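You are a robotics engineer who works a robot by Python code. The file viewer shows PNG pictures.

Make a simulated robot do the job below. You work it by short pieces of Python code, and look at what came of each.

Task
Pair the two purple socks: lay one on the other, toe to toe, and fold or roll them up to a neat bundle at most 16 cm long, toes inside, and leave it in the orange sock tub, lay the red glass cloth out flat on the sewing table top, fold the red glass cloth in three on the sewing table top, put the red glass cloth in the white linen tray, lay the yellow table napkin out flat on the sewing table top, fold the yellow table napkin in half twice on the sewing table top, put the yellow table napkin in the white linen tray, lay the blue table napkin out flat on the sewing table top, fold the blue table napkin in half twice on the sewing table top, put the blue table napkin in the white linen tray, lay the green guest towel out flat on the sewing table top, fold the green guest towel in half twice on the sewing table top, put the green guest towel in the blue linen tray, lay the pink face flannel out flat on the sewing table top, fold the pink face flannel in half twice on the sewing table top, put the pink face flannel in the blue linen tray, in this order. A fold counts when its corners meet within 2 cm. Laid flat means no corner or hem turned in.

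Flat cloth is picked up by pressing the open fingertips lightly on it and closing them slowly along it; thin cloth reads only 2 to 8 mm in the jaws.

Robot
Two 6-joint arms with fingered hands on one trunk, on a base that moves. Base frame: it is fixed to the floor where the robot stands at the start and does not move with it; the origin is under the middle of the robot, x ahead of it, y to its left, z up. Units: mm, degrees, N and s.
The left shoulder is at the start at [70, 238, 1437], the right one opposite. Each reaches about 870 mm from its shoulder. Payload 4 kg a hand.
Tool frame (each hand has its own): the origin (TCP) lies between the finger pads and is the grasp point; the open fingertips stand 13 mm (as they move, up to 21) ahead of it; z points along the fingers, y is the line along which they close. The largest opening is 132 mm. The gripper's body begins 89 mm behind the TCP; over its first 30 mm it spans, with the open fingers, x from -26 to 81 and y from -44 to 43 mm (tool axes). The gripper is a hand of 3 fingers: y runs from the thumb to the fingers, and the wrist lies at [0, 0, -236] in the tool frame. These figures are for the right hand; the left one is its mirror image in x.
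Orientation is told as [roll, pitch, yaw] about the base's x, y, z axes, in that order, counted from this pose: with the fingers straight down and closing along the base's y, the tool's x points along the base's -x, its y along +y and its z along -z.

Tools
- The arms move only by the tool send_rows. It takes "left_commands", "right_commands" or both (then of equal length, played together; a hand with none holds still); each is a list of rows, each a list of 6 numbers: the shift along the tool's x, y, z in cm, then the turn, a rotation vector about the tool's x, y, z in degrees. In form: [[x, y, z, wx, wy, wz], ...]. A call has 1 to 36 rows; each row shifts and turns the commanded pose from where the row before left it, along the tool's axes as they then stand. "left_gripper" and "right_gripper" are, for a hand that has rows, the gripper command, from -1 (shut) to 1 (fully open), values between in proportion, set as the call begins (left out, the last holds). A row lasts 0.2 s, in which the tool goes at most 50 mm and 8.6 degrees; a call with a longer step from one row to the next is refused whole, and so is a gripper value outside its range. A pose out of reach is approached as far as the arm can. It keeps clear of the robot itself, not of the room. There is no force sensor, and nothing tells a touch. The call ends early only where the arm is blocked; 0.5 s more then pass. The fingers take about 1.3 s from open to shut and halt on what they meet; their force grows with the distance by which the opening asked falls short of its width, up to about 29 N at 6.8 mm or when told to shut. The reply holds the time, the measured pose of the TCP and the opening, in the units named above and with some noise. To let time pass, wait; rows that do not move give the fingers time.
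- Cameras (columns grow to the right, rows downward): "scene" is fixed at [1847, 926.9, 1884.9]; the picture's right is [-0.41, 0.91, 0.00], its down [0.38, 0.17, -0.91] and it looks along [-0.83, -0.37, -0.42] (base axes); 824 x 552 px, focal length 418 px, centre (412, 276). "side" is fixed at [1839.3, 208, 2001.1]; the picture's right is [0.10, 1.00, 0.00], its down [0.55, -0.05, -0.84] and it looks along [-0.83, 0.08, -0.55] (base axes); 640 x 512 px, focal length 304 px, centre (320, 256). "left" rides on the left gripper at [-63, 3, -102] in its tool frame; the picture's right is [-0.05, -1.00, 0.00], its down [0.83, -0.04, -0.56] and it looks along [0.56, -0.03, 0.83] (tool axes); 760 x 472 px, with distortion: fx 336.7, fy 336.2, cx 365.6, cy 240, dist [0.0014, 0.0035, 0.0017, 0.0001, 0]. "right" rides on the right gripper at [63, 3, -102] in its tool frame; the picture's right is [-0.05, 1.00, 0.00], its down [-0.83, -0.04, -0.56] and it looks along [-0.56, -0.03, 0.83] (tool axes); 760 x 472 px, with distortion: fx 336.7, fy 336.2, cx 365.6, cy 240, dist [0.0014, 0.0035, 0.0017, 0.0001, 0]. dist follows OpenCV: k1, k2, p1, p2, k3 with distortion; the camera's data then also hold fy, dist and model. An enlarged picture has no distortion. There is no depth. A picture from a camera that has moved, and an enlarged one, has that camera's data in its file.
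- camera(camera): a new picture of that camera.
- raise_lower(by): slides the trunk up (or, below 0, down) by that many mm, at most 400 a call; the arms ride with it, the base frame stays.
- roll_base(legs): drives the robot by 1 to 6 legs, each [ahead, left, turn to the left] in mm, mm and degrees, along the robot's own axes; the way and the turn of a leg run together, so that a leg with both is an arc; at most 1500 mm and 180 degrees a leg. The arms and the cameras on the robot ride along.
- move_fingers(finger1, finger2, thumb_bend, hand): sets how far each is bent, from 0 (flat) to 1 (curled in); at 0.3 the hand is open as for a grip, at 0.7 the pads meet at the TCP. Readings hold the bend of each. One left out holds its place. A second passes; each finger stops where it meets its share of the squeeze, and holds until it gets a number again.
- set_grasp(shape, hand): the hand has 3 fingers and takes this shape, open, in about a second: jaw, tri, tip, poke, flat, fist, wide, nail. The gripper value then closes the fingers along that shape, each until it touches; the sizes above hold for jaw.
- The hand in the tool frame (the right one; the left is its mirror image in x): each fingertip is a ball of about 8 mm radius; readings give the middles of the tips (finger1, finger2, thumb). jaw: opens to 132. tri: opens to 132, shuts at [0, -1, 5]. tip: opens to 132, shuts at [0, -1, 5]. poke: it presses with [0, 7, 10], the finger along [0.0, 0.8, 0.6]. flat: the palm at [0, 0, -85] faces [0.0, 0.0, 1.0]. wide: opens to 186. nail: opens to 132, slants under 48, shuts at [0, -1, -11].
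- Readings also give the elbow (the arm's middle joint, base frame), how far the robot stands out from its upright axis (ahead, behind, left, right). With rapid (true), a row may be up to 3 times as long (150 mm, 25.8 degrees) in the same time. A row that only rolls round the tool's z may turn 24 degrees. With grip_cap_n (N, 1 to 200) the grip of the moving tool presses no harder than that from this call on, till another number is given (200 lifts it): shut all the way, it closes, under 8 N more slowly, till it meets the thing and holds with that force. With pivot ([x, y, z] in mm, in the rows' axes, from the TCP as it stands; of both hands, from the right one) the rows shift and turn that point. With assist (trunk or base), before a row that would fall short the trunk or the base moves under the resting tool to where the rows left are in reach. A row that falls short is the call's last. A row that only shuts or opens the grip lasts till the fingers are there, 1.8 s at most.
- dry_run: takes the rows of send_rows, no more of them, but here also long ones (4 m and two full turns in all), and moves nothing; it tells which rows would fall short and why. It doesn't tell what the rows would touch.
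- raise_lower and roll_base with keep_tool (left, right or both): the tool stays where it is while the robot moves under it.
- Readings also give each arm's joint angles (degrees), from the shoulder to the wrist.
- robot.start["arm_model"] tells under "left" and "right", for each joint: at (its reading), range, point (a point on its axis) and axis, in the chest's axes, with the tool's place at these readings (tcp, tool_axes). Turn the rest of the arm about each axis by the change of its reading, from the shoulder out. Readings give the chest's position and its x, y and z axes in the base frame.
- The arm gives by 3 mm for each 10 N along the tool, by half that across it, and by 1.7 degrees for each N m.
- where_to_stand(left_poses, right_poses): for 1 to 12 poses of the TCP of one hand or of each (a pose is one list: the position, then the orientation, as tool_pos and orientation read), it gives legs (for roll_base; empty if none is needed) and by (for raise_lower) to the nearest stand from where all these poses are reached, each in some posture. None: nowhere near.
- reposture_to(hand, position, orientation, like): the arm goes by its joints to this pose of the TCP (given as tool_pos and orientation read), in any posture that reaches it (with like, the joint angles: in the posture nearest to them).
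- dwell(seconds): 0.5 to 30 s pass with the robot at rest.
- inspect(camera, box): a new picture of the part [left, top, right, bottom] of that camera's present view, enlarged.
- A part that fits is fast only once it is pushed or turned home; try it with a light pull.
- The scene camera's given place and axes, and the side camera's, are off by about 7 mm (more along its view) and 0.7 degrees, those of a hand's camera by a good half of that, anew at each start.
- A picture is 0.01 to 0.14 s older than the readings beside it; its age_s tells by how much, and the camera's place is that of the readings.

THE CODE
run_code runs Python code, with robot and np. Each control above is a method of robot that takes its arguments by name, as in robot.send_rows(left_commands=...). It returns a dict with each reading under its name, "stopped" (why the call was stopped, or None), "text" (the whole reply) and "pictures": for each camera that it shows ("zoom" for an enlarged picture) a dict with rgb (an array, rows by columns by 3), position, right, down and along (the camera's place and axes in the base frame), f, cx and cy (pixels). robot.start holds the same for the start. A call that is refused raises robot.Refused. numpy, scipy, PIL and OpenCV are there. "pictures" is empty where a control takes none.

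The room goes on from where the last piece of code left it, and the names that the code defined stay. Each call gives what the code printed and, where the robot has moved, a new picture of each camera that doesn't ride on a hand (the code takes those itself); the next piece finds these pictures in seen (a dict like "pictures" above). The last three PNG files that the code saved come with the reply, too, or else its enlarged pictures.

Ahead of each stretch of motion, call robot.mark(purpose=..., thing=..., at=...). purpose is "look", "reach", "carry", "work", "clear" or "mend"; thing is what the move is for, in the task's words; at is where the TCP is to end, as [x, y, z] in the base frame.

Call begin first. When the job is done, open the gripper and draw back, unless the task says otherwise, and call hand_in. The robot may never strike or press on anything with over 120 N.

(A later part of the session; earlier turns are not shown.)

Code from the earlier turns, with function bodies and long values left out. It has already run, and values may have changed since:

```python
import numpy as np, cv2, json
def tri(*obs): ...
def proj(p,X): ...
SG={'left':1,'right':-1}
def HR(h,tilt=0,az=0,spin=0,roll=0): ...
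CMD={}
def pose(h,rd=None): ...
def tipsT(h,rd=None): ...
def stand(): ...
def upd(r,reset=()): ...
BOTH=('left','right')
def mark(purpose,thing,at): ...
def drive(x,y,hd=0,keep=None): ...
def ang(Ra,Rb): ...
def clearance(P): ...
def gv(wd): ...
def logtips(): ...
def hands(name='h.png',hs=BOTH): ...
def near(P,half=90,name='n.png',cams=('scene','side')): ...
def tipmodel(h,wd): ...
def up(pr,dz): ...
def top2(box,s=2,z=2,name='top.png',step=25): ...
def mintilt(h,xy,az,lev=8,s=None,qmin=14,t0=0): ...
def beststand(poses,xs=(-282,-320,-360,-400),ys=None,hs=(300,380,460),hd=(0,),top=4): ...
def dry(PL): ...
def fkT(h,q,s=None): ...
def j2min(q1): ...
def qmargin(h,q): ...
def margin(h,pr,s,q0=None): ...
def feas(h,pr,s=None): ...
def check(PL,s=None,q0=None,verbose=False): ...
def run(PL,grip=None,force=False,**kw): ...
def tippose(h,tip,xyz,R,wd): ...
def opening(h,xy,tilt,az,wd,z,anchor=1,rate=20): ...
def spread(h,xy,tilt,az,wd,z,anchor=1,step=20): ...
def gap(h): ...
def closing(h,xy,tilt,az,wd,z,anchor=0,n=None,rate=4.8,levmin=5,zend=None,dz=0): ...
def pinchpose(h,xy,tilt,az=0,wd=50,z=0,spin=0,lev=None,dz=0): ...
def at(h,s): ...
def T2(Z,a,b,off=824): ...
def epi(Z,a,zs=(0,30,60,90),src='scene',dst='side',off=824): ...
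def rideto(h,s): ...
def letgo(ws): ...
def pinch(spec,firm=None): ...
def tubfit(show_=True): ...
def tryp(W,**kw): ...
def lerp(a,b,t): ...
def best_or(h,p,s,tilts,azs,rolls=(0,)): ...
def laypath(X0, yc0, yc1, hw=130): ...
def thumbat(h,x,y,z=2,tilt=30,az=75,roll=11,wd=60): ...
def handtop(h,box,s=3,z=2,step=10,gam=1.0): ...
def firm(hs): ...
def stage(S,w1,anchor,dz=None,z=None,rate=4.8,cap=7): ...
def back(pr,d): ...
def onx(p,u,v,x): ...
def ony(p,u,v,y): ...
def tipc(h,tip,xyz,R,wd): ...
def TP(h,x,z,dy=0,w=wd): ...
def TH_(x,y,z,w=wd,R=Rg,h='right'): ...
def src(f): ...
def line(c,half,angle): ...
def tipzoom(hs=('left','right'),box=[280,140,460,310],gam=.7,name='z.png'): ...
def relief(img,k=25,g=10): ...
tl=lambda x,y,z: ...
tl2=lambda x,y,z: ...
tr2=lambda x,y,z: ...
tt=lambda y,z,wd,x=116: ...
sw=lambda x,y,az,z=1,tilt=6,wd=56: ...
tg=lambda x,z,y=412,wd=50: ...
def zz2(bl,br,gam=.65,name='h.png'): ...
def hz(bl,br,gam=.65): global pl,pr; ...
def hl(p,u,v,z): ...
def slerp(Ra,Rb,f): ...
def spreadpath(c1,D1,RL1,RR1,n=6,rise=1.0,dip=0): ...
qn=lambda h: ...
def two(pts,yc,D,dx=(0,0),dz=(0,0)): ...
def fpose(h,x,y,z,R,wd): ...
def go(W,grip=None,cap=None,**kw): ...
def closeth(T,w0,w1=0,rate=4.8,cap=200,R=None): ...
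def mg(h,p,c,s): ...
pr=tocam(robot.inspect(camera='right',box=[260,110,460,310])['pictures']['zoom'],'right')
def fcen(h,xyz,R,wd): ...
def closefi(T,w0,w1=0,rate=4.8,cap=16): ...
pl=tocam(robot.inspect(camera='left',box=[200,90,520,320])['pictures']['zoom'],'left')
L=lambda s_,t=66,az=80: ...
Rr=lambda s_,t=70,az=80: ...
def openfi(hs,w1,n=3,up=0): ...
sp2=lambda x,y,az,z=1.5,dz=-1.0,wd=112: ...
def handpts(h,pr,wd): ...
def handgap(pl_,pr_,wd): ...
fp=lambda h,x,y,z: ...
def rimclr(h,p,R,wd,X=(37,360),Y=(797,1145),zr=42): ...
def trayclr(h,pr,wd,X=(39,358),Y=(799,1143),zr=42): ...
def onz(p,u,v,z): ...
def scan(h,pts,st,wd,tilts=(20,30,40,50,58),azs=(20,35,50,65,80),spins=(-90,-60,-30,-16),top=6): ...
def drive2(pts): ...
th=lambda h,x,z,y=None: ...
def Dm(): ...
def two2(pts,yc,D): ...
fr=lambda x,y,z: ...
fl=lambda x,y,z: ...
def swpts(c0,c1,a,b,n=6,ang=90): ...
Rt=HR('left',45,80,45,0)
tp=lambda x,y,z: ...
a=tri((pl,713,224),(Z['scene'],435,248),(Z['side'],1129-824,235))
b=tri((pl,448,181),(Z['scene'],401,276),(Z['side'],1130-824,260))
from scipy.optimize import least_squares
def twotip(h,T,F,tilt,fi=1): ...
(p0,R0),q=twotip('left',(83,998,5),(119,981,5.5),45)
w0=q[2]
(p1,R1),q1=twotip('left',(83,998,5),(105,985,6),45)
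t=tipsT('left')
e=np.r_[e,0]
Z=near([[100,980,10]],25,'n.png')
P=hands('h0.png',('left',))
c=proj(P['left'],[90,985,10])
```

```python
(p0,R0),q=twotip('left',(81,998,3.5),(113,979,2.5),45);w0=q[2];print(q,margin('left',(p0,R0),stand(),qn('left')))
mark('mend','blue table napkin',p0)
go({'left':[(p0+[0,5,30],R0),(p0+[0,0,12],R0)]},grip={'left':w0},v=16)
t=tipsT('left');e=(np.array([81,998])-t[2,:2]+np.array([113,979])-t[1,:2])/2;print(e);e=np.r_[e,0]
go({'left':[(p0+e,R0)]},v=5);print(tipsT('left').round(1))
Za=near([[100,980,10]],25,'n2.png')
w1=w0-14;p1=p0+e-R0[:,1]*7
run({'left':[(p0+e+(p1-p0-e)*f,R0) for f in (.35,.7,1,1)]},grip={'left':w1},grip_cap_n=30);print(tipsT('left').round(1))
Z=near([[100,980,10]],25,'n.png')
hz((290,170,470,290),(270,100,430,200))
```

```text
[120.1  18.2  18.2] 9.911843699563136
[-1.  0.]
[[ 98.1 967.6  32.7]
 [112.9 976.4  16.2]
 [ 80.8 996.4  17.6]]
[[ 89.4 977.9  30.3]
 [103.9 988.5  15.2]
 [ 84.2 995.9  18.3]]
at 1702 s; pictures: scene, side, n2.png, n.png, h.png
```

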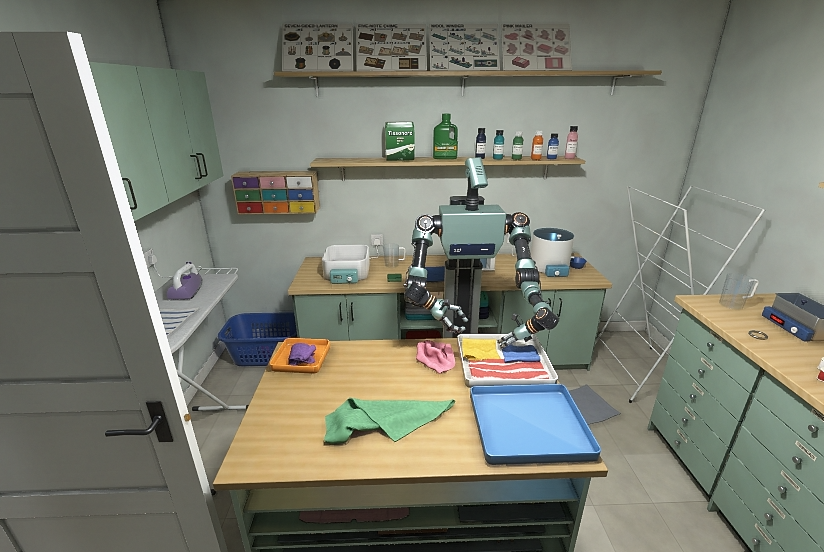

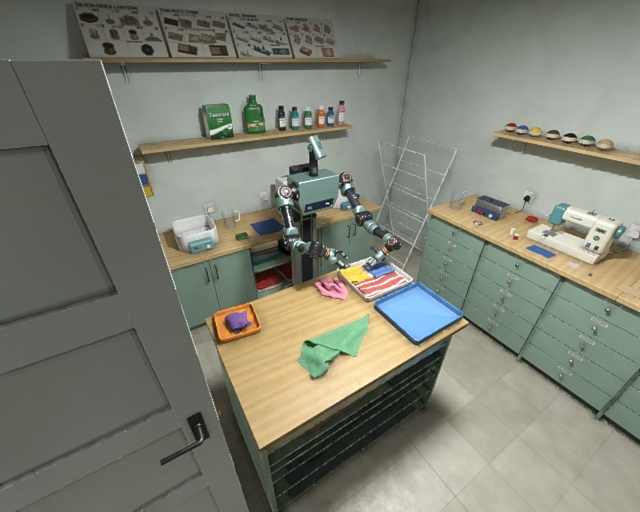

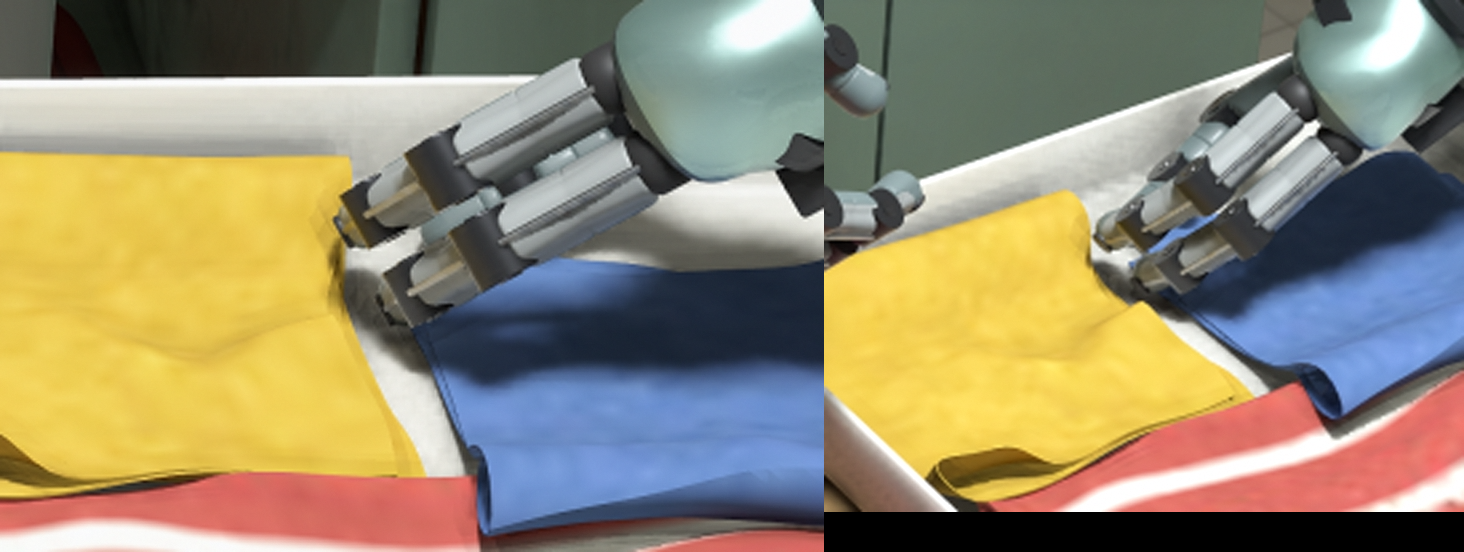

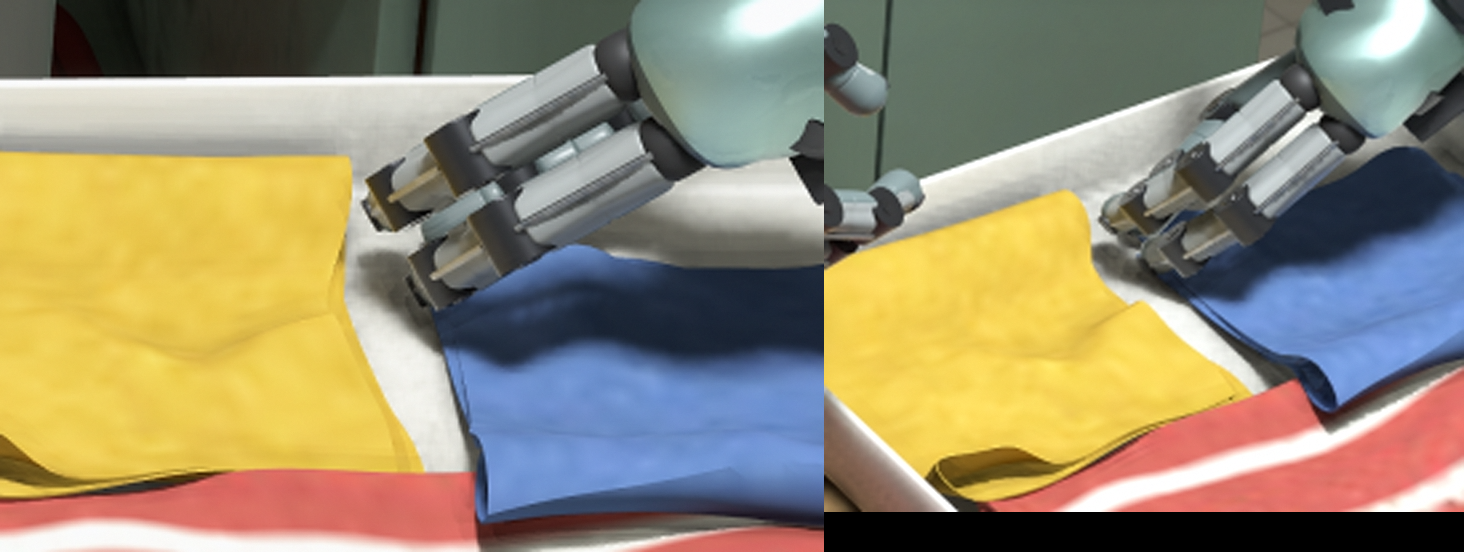

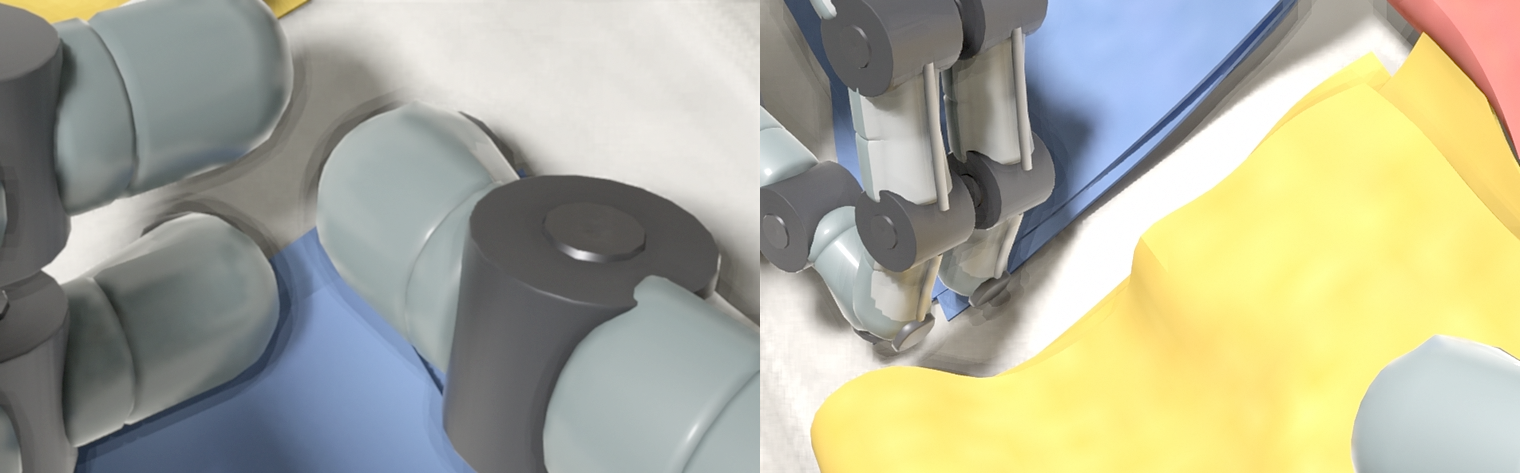

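```python
p,R=CMD['left']
Rn=HR('left',45,120,40,0);pn=tipc('left',2,p+R@tipmodel('left',w1)[2],Rn,w1)
go({'left':[pn,(pn[0]+[0,2,22],Rn),(pn[0]+[5,55,55],HR('left',45,105,30,0))]},v=12)
upd(robot.dwell(seconds=.5),BOTH)
Z=near([[100,980,10]],25,'n.png');P=hands('h0.png',('left',));c=proj(P['left'],[90,985,10]);print(c)
hz((int(c[0])-70,int(c[1])-44,int(c[0])+70,int(c[1])+44),(260,130,380,205))
```

```text
[339.6 166.7]
at 1706 s; pictures: scene, side, n.png, h0.png, h.png
```

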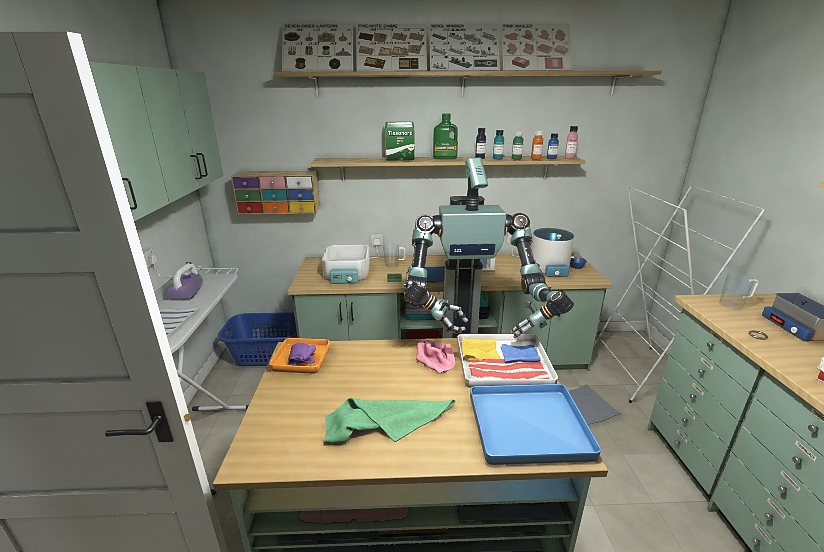

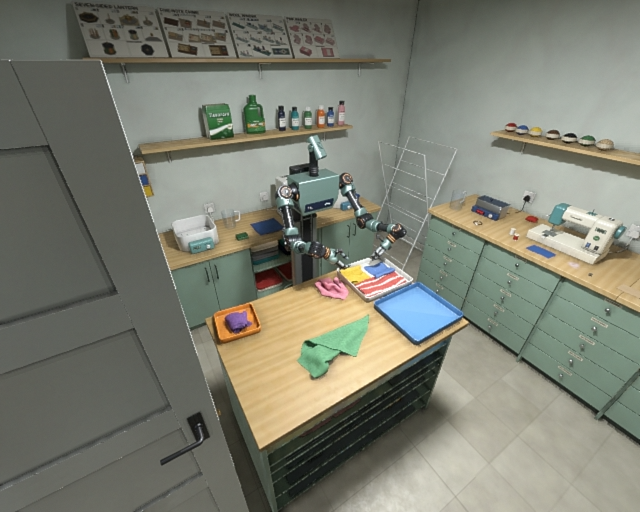

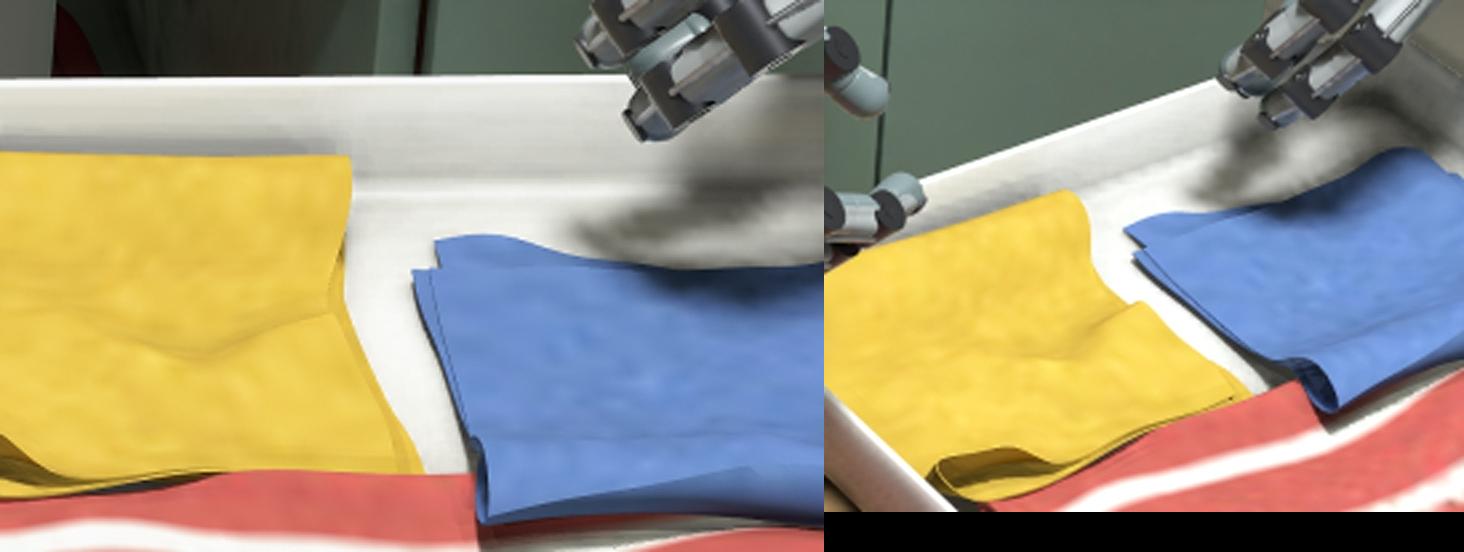

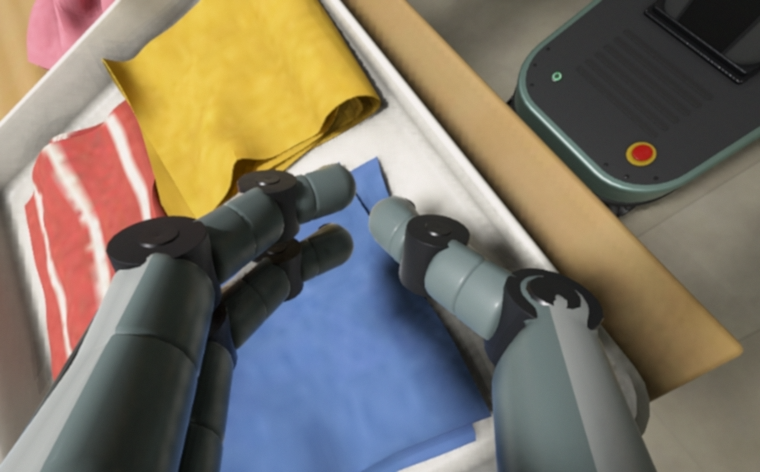

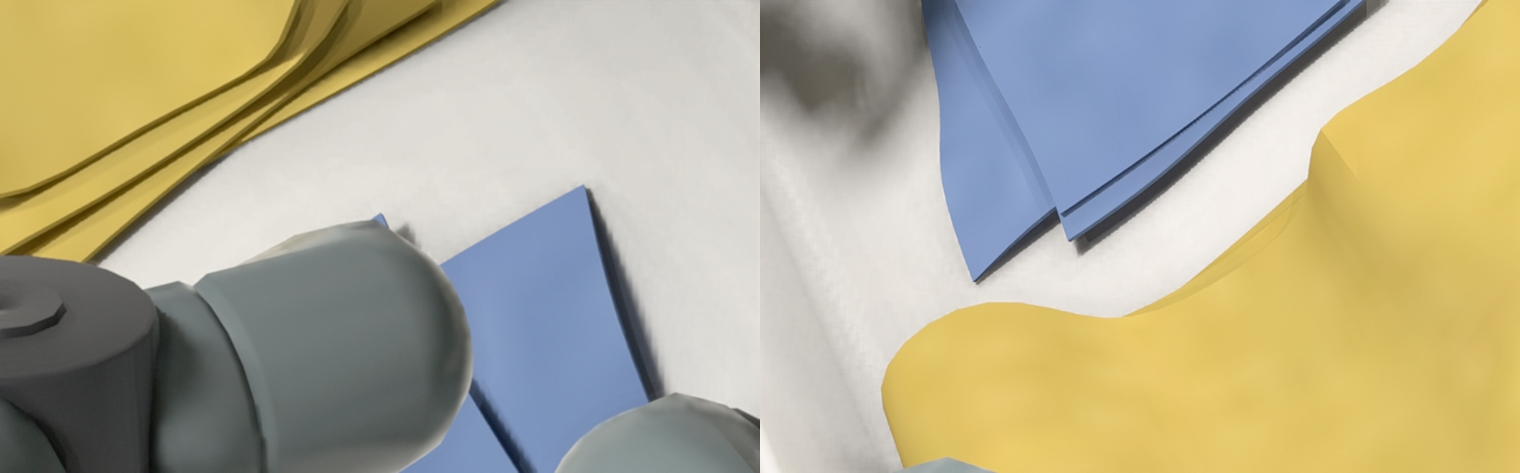

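```python
a=tri((pl,584,186),(pr,974-760,281),(Z['scene'],434,240));b=tri((pl,381,213),(pr,1068-760,240),(Z['scene'],412,270));print(a,b,np.linalg.norm(a[0]-b[0]),np.linalg.norm((a[0]-b[0])[:2]))
hz((420,380,560,468),(150,20,330,130));Z2=near([[100,1115,10]],30,'n.png');top2((20,380,790,1170),1.9,12,'top.png',25)
```

```text
(array([ 71.3, 994.1,   7.4]), [1.5, 1.3, 0.5]) (array([ 89.9, 983.4,  10.7]), [1.7, 1.4, 0.8]) 21.746134319283104 21.50040318102773
at 1706 s; pictures: h.png, n.png, top.png
```

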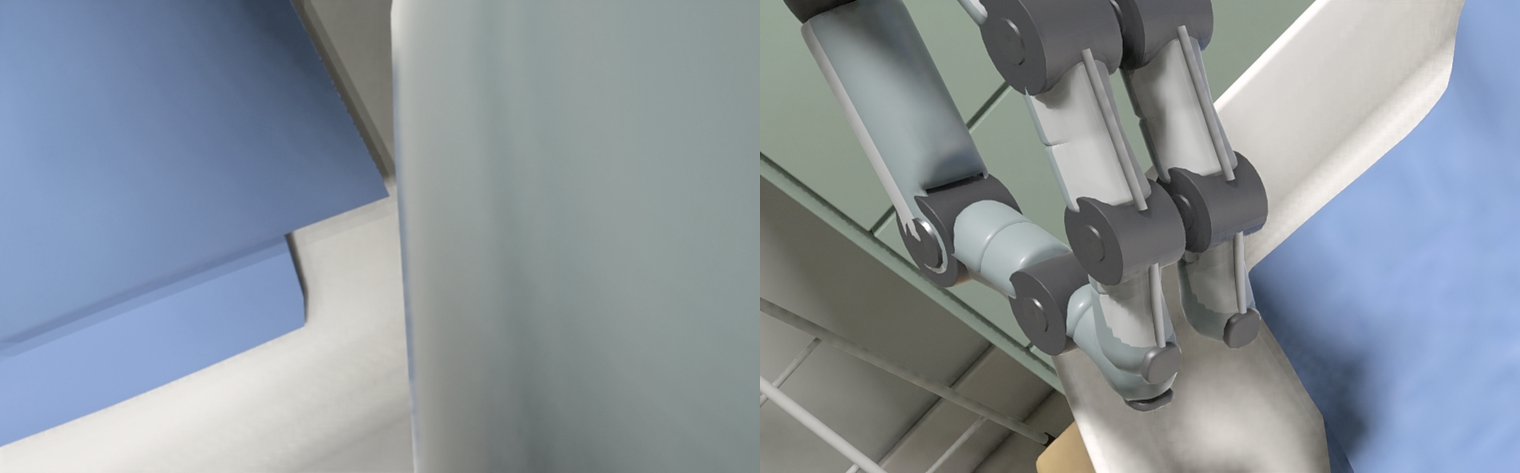

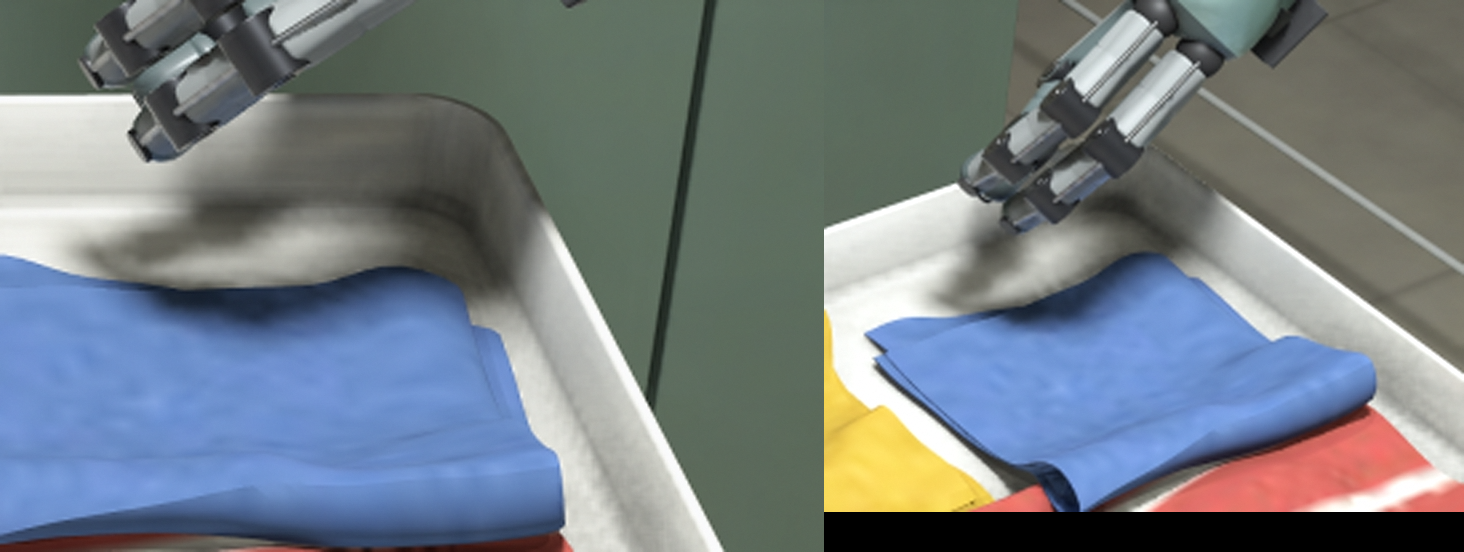

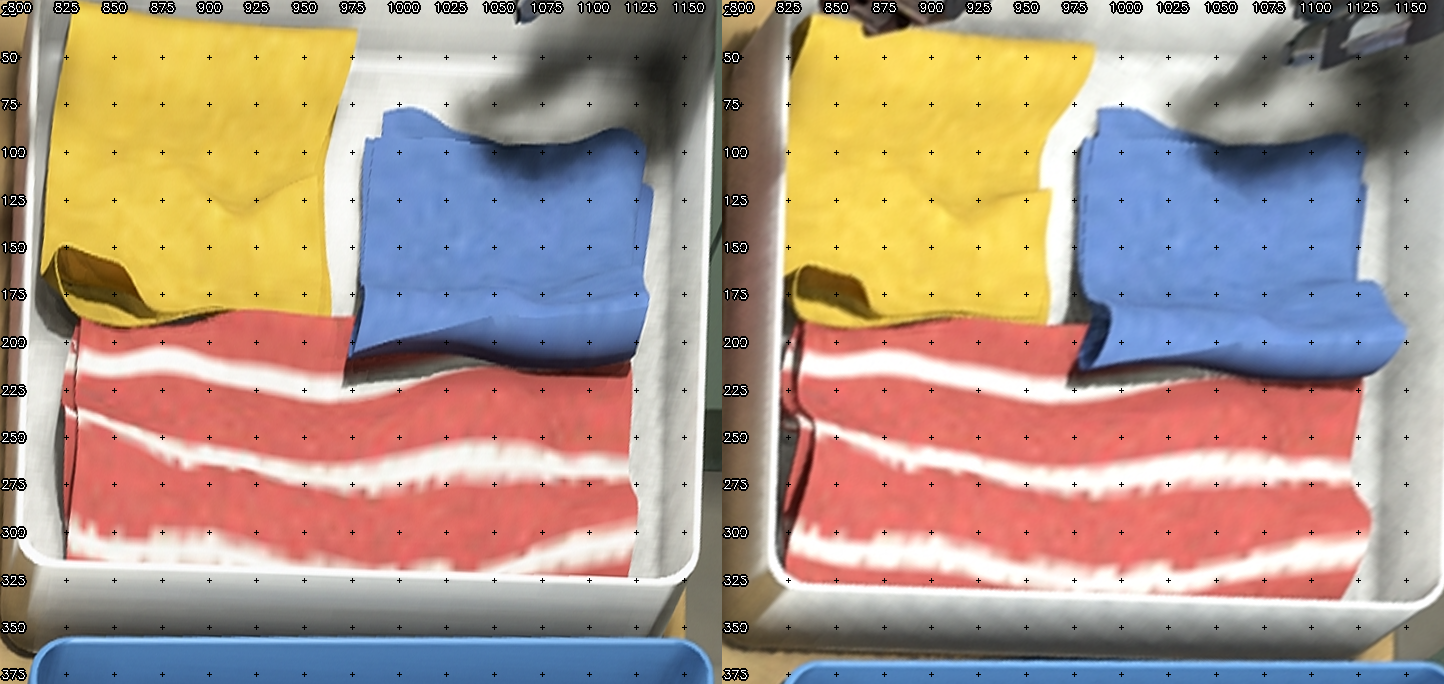

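```python
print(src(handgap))
def tscan(h,pts,s,tip=2,wds=(40,70),tilts=(25,32,40,48),azs=(50,65,80,95),spins=(30,50,70,90),yel=True):
    out=[]
    for w in wds:
      for t in tilts:
        for a in azs:
          for sp in spins:
            R=HR(h,t,a,sp,0);PP=[tippose(h,tip,p,R,w) for p in pts]
            c=min(trayclr(h,p,w)[0] for p in PP)
            if c<1.5: continue
            H=np.vstack([handpts(h,p,w) for p in PP])
            m=(H[:,1]<975)&(H[:,0]<100)
            yc_=(H[m,2].min()-10-35) if m.any() else 50
            if yel and yc_<-2: continue
            out.append((round(min(float(margin(h,p,s,qn(h))) for p in PP)),c,round(yc_),w,t,a,sp))
    out.sort(reverse=True);return out[:4]
for by in (1040,1065):
    s=(-490,by,0,403)
    print(by,tscan('right',[(80,1003,4),(88,989,4)],s));print(tscan('left',[(98,1098,4)],s))
```

```text
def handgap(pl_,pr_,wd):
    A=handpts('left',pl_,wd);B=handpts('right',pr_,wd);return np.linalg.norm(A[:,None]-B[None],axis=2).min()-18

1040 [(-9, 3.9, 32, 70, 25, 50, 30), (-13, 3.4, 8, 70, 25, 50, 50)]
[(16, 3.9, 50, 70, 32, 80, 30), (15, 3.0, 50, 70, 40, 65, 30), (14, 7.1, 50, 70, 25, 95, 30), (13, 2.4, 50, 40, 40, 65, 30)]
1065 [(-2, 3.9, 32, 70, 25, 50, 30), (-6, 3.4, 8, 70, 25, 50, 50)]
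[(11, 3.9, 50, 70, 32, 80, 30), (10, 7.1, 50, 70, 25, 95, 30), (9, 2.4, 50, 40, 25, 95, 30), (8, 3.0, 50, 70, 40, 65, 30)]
at 1706 s; pictures: none, as the robot has not moved
```

```python
for s in ((-482,925,0,403),(-495,900,0,403),(-495,860,0,403),(-500,820,0,403)):
  for tilt in (0,3,6,10):
    pr_,q=twotip('left',(80,1004,3.5),(99,1098,3),tilt,fi=0)
    t=(pr_[1]@tipmodel('left',q[2]).T).T+pr_[0]
    print(s[:2],tilt,q.round(),round(float(margin('left',pr_,s,qn('left')))),trayclr('left',pr_,q[2]),t[1].round())
print(handpts('left',pr_,q[2]).round()[14:])
```

```text
(-482, 925) 0 [ 64. -60.  78.] -3 (19.3, 1.5) [  75. 1100.   10.]
(-482, 925) 3 [ 6. -1. 78.] -6 (19.0, 0.7) [  75. 1100.   10.]
(-482, 925) 6 [ 9. -4. 78.] -8 (18.6, -0.5) [  75. 1100.    8.]
(-482, 925) 10 [10. -6. 78.] -11 (17.8, -2.1) [  75. 1100.    7.]
(-495, 900) 0 [ 64. -60.  78.] 4 (19.3, 1.5) [  75. 1100.   10.]
(-495, 900) 3 [ 6. -1. 78.] 4 (19.0, 0.7) [  75. 1100.   10.]
(-495, 900) 6 [ 9. -4. 78.] 2 (18.6, -0.5) [  75. 1100.    8.]
(-495, 900) 10 [10. -6. 78.] 0 (17.8, -2.1) [  75. 1100.    7.]
(-495, 860) 0 [ 64. -60.  78.] 3 (19.3, 1.5) [  75. 1100.   10.]
(-495, 860) 3 [ 6. -1. 78.] 4 (19.0, 0.7) [  75. 1100.   10.]
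(-495, 860) 6 [ 9. -4. 78.] 6 (18.6, -0.5) [  75. 1100.    8.]
(-495, 860) 10 [10. -6. 78.] 9 (17.8, -2.1) [  75. 1100.    7.]
(-500, 820) 0 [ 64. -60.  78.] 3 (19.3, 1.5) [  75. 1100.   10.]
(-500, 820) 3 [ 6. -1. 78.] 5 (19.0, 0.7) [  75. 1100.   10.]
(-500, 820) 6 [ 9. -4. 78.] 6 (18.6, -0.5) [  75. 1100.    8.]
(-500, 820) 10 [10. -6. 78.] 9 (17.8, -2.1) [  75. 1100.    7.]
[[  80. 1004.   12.]
 [  78. 1002.   23.]
 [  76.  999.   34.]
 [  73.  995.   48.]
 [  70.  990.   63.]
 [  68. 1007.   83.]
 [  65. 1023.  104.]]
at 1706 s; pictures: none, as the robot has not moved
```

```python
best=[]
for s in ((-482,925,0,403),(-495,890,0,403),(-495,850,0,403),(-495,800,0,403),(-460,800,0,403)):
  for tilt in (14,20,26):
    pr_,q=twotip('left',(80,1004,3.5),(99,1098,3),tilt,fi=1)
    t=(pr_[1]@tipmodel('left',q[2]).T).T+pr_[0]
    print(s[:2],tilt,q.round(),round(float(margin('left',pr_,s,qn('left')))),trayclr('left',pr_,q[2]),t[0].round())
```

```text
(-482, 925) 14 [10.  8. 78.] -11 (16.4, 2.0) [ 121. 1091.   17.]
(-482, 925) 20 [11.  8. 78.] -15 (11.9, 2.0) [ 120. 1091.   19.]
(-482, 925) 26 [11.  8. 78.] -18 (7.4, 2.0) [ 119. 1091.   21.]
(-495, 890) 14 [10.  8. 78.] 2 (16.4, 2.0) [ 121. 1091.   17.]
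(-495, 890) 20 [11.  8. 78.] 0 (11.9, 2.0) [ 120. 1091.   19.]
(-495, 890) 26 [11.  8. 78.] -2 (7.4, 2.0) [ 119. 1091.   21.]
(-495, 850) 14 [10.  8. 78.] 12 (16.4, 2.0) [ 121. 1091.   17.]
(-495, 850) 20 [11.  8. 78.] 14 (11.9, 2.0) [ 120. 1091.   19.]
(-495, 850) 26 [11.  8. 78.] 13 (7.4, 2.0) [ 119. 1091.   21.]
(-495, 800) 14 [10.  8. 78.] 12 (16.4, 2.0) [ 121. 1091.   17.]
(-495, 800) 20 [11.  8. 78.] 17 (11.9, 2.0) [ 120. 1091.   19.]
(-495, 800) 26 [11.  8. 78.] 23 (7.4, 2.0) [ 119. 1091.   21.]
(-460, 800) 14 [10.  8. 78.] 9 (16.4, 2.0) [ 121. 1091.   17.]
(-460, 800) 20 [11.  8. 78.] 15 (11.9, 2.0) [ 120. 1091.   19.]
(-460, 800) 26 [11.  8. 78.] 21 (7.4, 2.0) [ 119. 1091.   21.]
at 1706 s; pictures: none, as the robot has not moved
```

```python
assert min(tipsT(h)[:,2].min() for h in BOTH)>58
drive(-472,812,0)
for h in BOTH: CMD[h]=pose(h)
(p0,R0),q=twotip('left',(79,1004,3.5),(99,1099,3),22,fi=1);w0=q[2]
(p1,R1),q1=twotip('left',(85,988,3.5),(99,1099,3),22,fi=1);print(q,q1)
mark('mend','blue table napkin',p0)
pc,Rc=CMD['left']
go({'left':[((pc+p0)/2+[20,20,85],slerp(Rc,R0,.5)),(p0+[0,0,70],R0),(p0+[0,0,20],R0)]},grip={'left':w0},v=24)
t=tipsT('left');e=(np.array([79,1004])-t[2,:2]+np.array([99,1099])-t[1,:2])/2;print(e,t.round(1));e=np.r_[e,0]
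go({'left':[(p0+e,R0)]},v=7);print(tipsT('left').round(1))
Za=near([[100,1050,10]],60,'n2.png')
run({'left':[(p0+e+(p1-p0)*f,slerp(R0,R1,f)) for f in (.6,1,1,1)]},grip={'left':q1[2]},grip_cap_n=200);print(tipsT('left').round(1))
Z=near([[100,1050,10]],60,'n.png');P=hands('h.png',('left',))
```

```text
[11.   7.8 79.3] [ 6.5  6.7 94.2]
[-1.2  0.7] [[ 121.1 1090.7   38.5]
 [ 100.5 1098.2   30. ]
 [  79.8 1003.4   29.4]]
[[ 120.  1091.5   23.2]
 [  99.9 1100.2   14.1]
 [  79.  1003.9   14.7]]
[[ 119.4 1093.4   23.5]
 [  99.3 1103.1   15. ]
 [  82.3  984.4   14.3]]
at 1714 s; pictures: scene, side, n2.png, n.png, h.png
```

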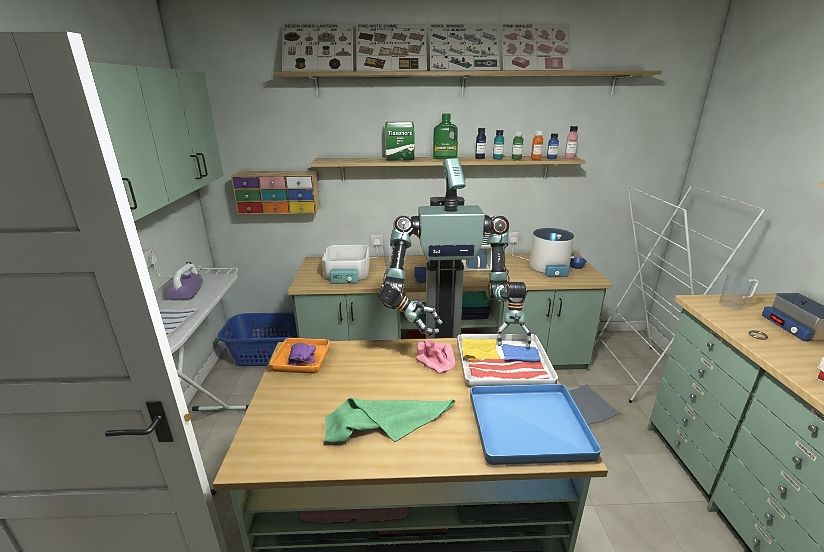

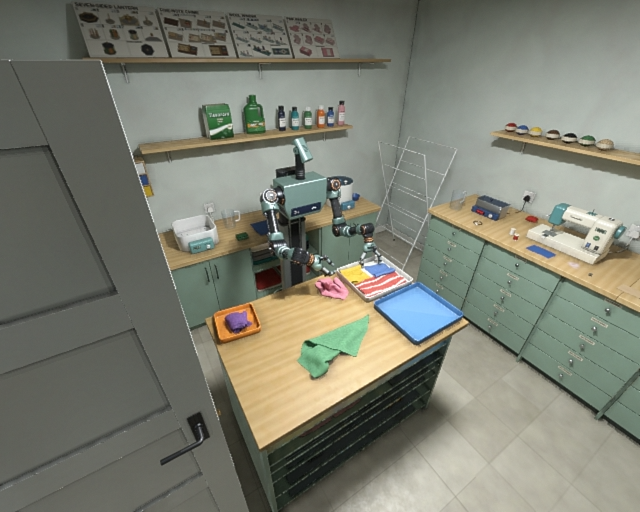

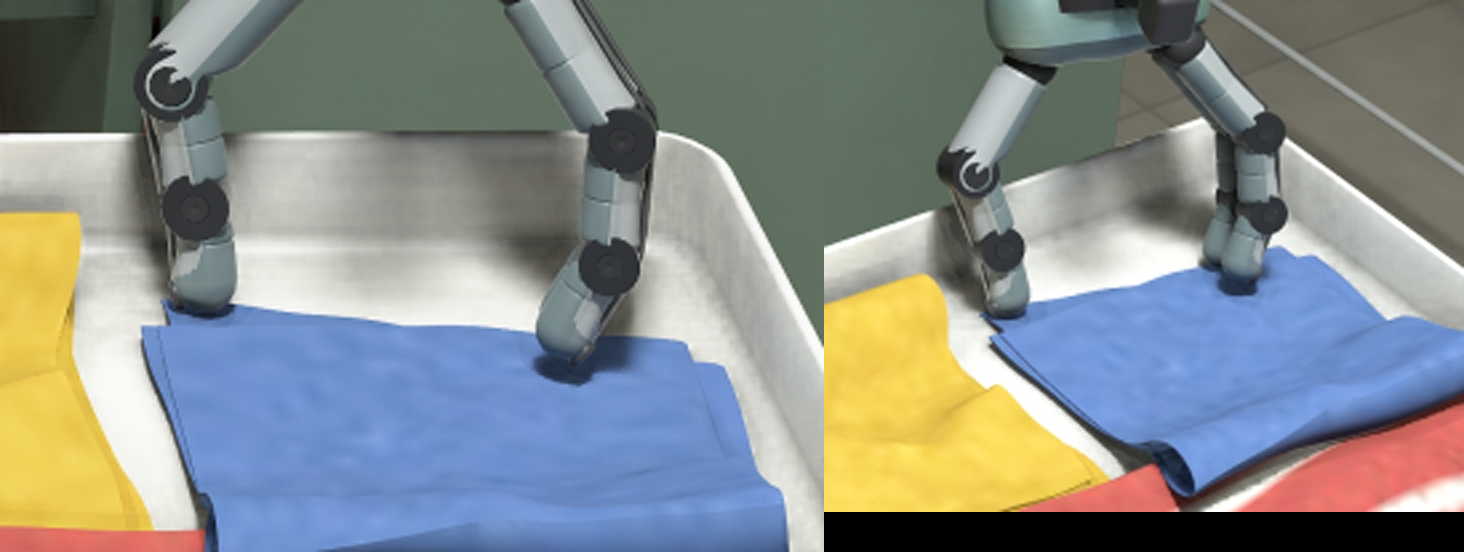

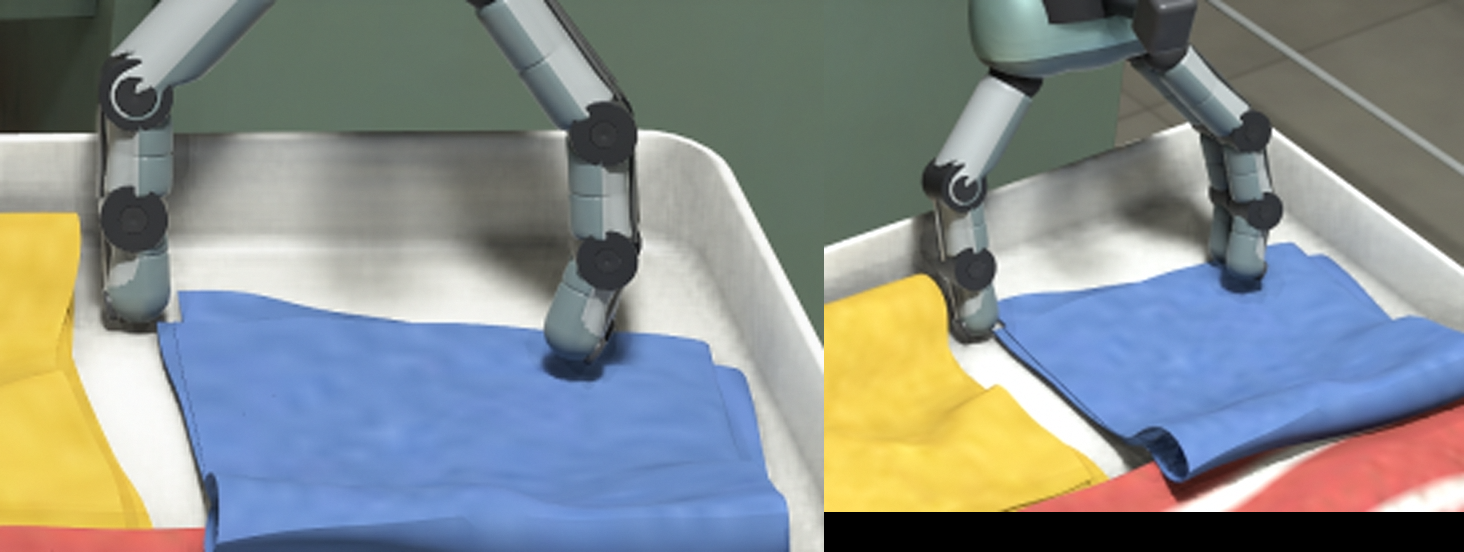

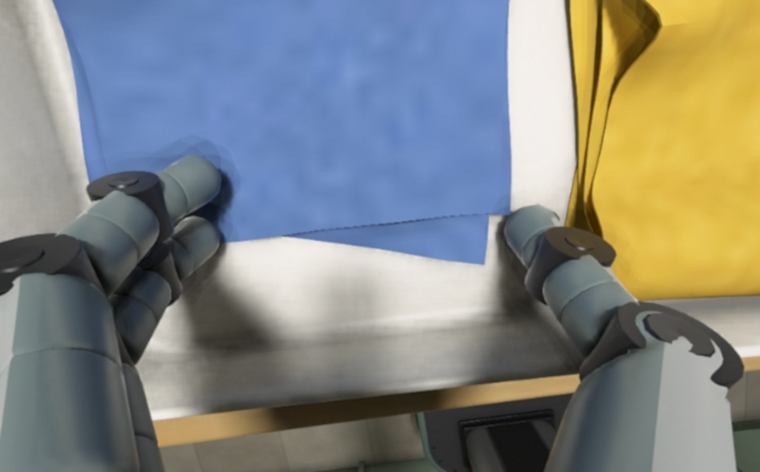

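```python
p,R=CMD['left'];w0=q1[2]
(p0,R0),q=twotip('left',(116,1003,5),(126,1108,5.5),22,fi=1);print(q)
go({'left':[(p+[0,0,22],R),(p0+[0,0,24],R0),(p0+[0,0,10],R0)]},grip={'left':q[2]},v=16)
go({'left':[(p0,R0)]},v=6);print(tipsT('left').round(1))
p1=p0+[-37,-7,0];print(trayclr('left',(p1,R0),q[2]))
go({'left':[(p1,R0)]},v=8);print(tipsT('left').round(1))
go({'left':[(p1+[0,0,25],R0),(p1+[10,0,70],R0)]},v=16)
upd(robot.dwell(seconds=.6),BOTH)
Z=near([[110,1050,10]],70,'n.png');P=hands('h0.png',('left',));c=proj(P['left'],[52,985,10]);print(c)
hz((int(c[0])-70,int(c[1])-44,int(c[0])+70,int(c[1])+44),(200,60,360,160))
```

```text
[ 3.3  8.6 87.8]
[[ 148.1 1103.2   24.6]
 [ 126.7 1108.2   15.7]
 [ 115.9 1003.5   15.7]]
(11.8, 4.0)
[[ 111.4 1096.6   24.9]
 [  90.3 1101.8   14.7]
 [  79.8  996.1   16.2]]
[482.9 267.8]
at 1722 s; pictures: scene, side, n.png, h0.png, h.png
```

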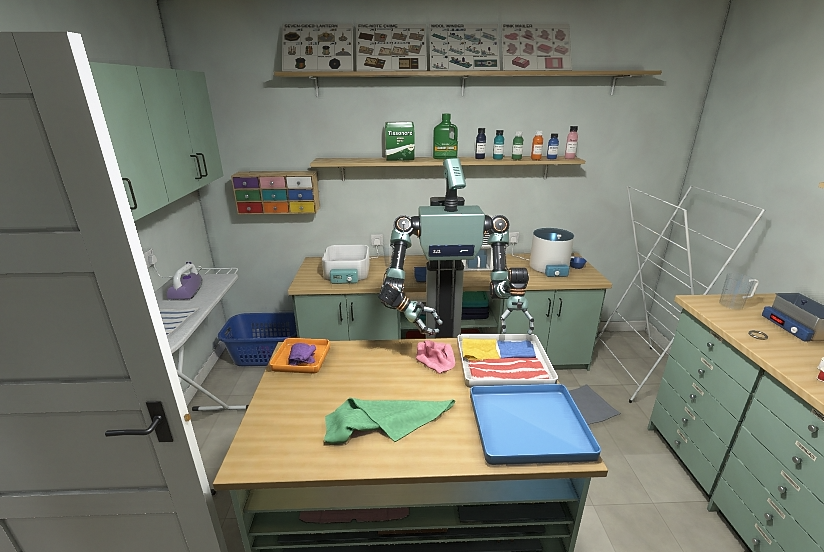

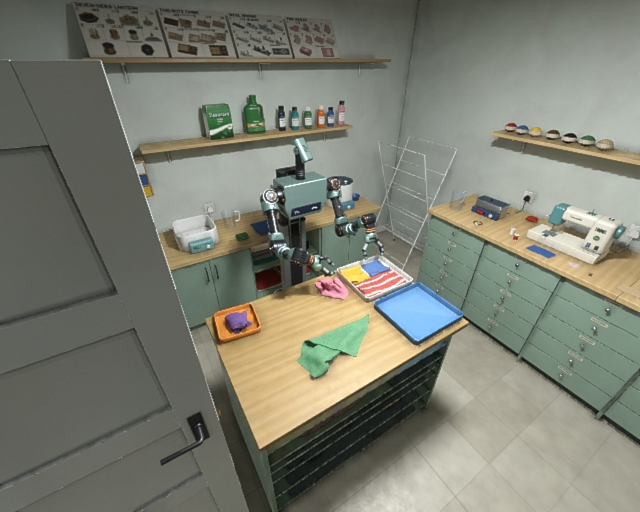

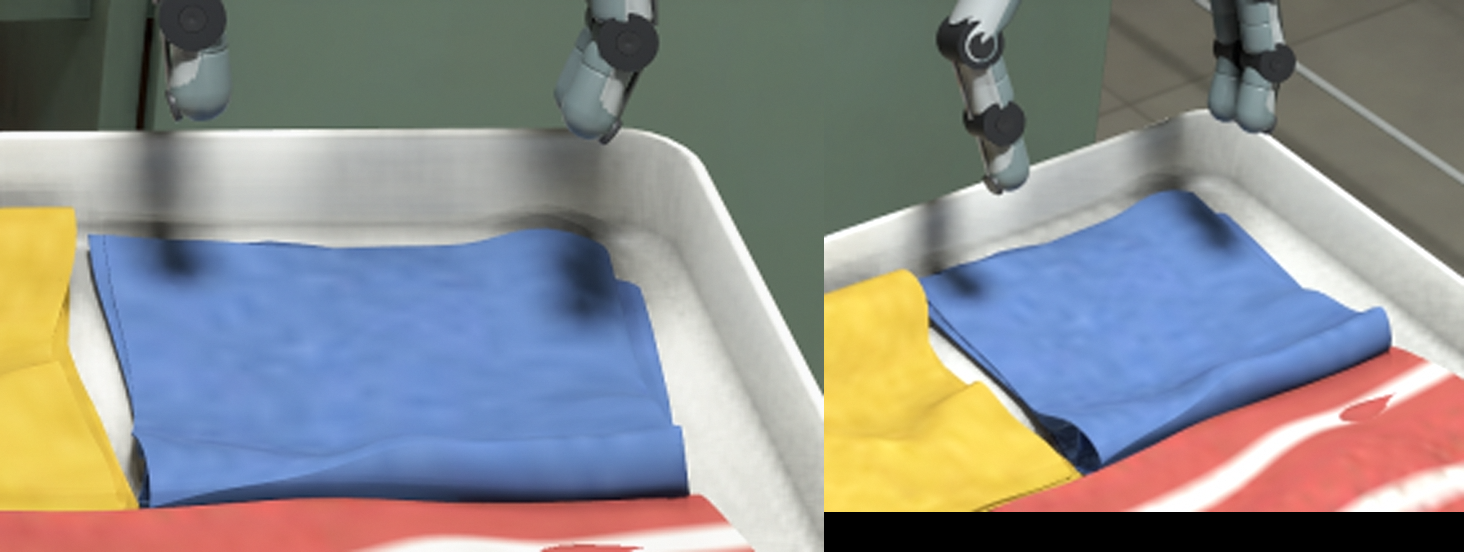

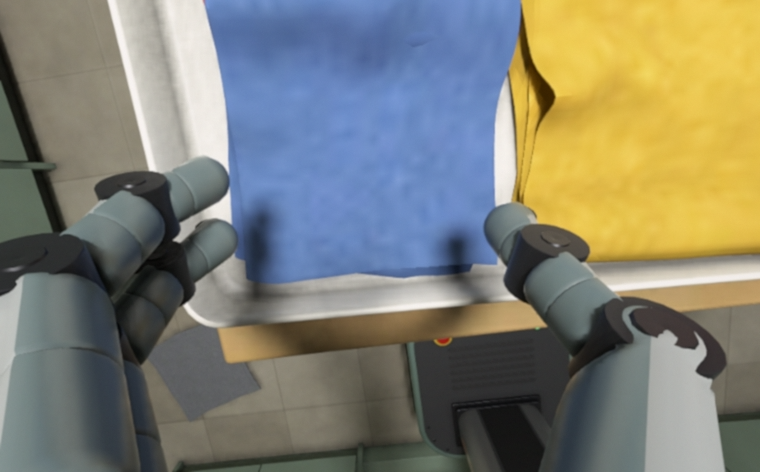

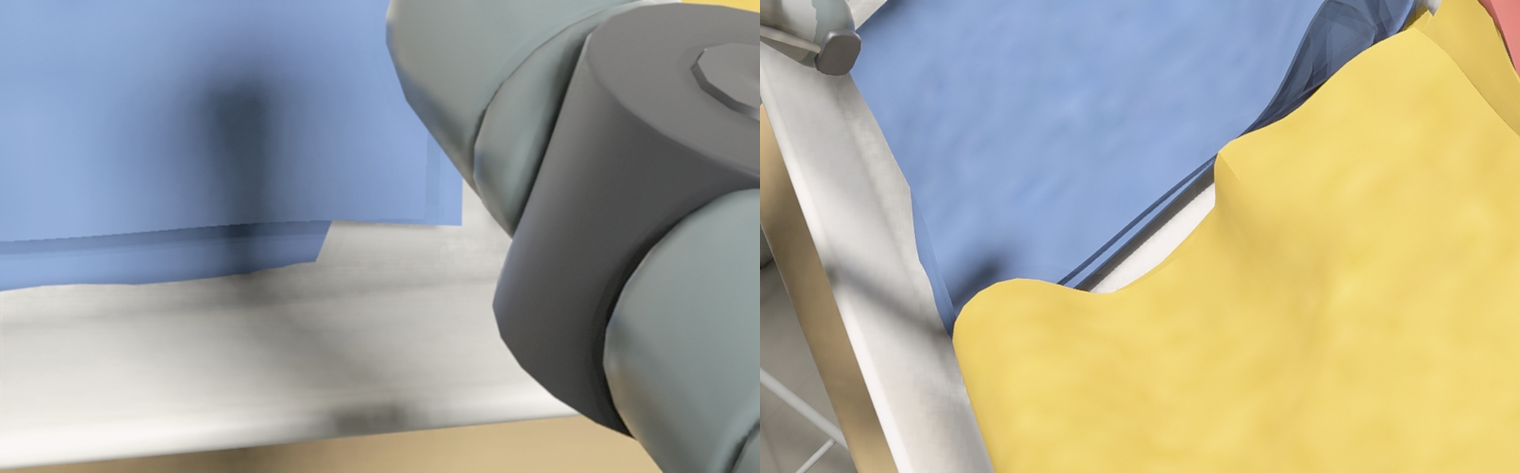

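```python
b=tri((pl,461,224),(Z['scene'],88,235));print(b)
for z in (6,9,12): print(onz(pl,317,261,z),np.linalg.norm(onz(pl,317,261,z)-b[0]).round(1))
top2((20,380,790,1170),1.9,14,'top.png',25);Za=near([[270,830,12]],60,'n.png');Zb=near([[270,1120,12]],60,'n2.png')
```

```text
(array([ 54.1, 978. ,  14.2]), [0.2, 0.2])
[ 49.4 991.5   6. ] 16.5
[ 50.5 992.2   9. ] 15.5
[ 51.5 992.9  12. ] 15.3
at 1722 s; pictures: top.png, n.png, n2.png
```

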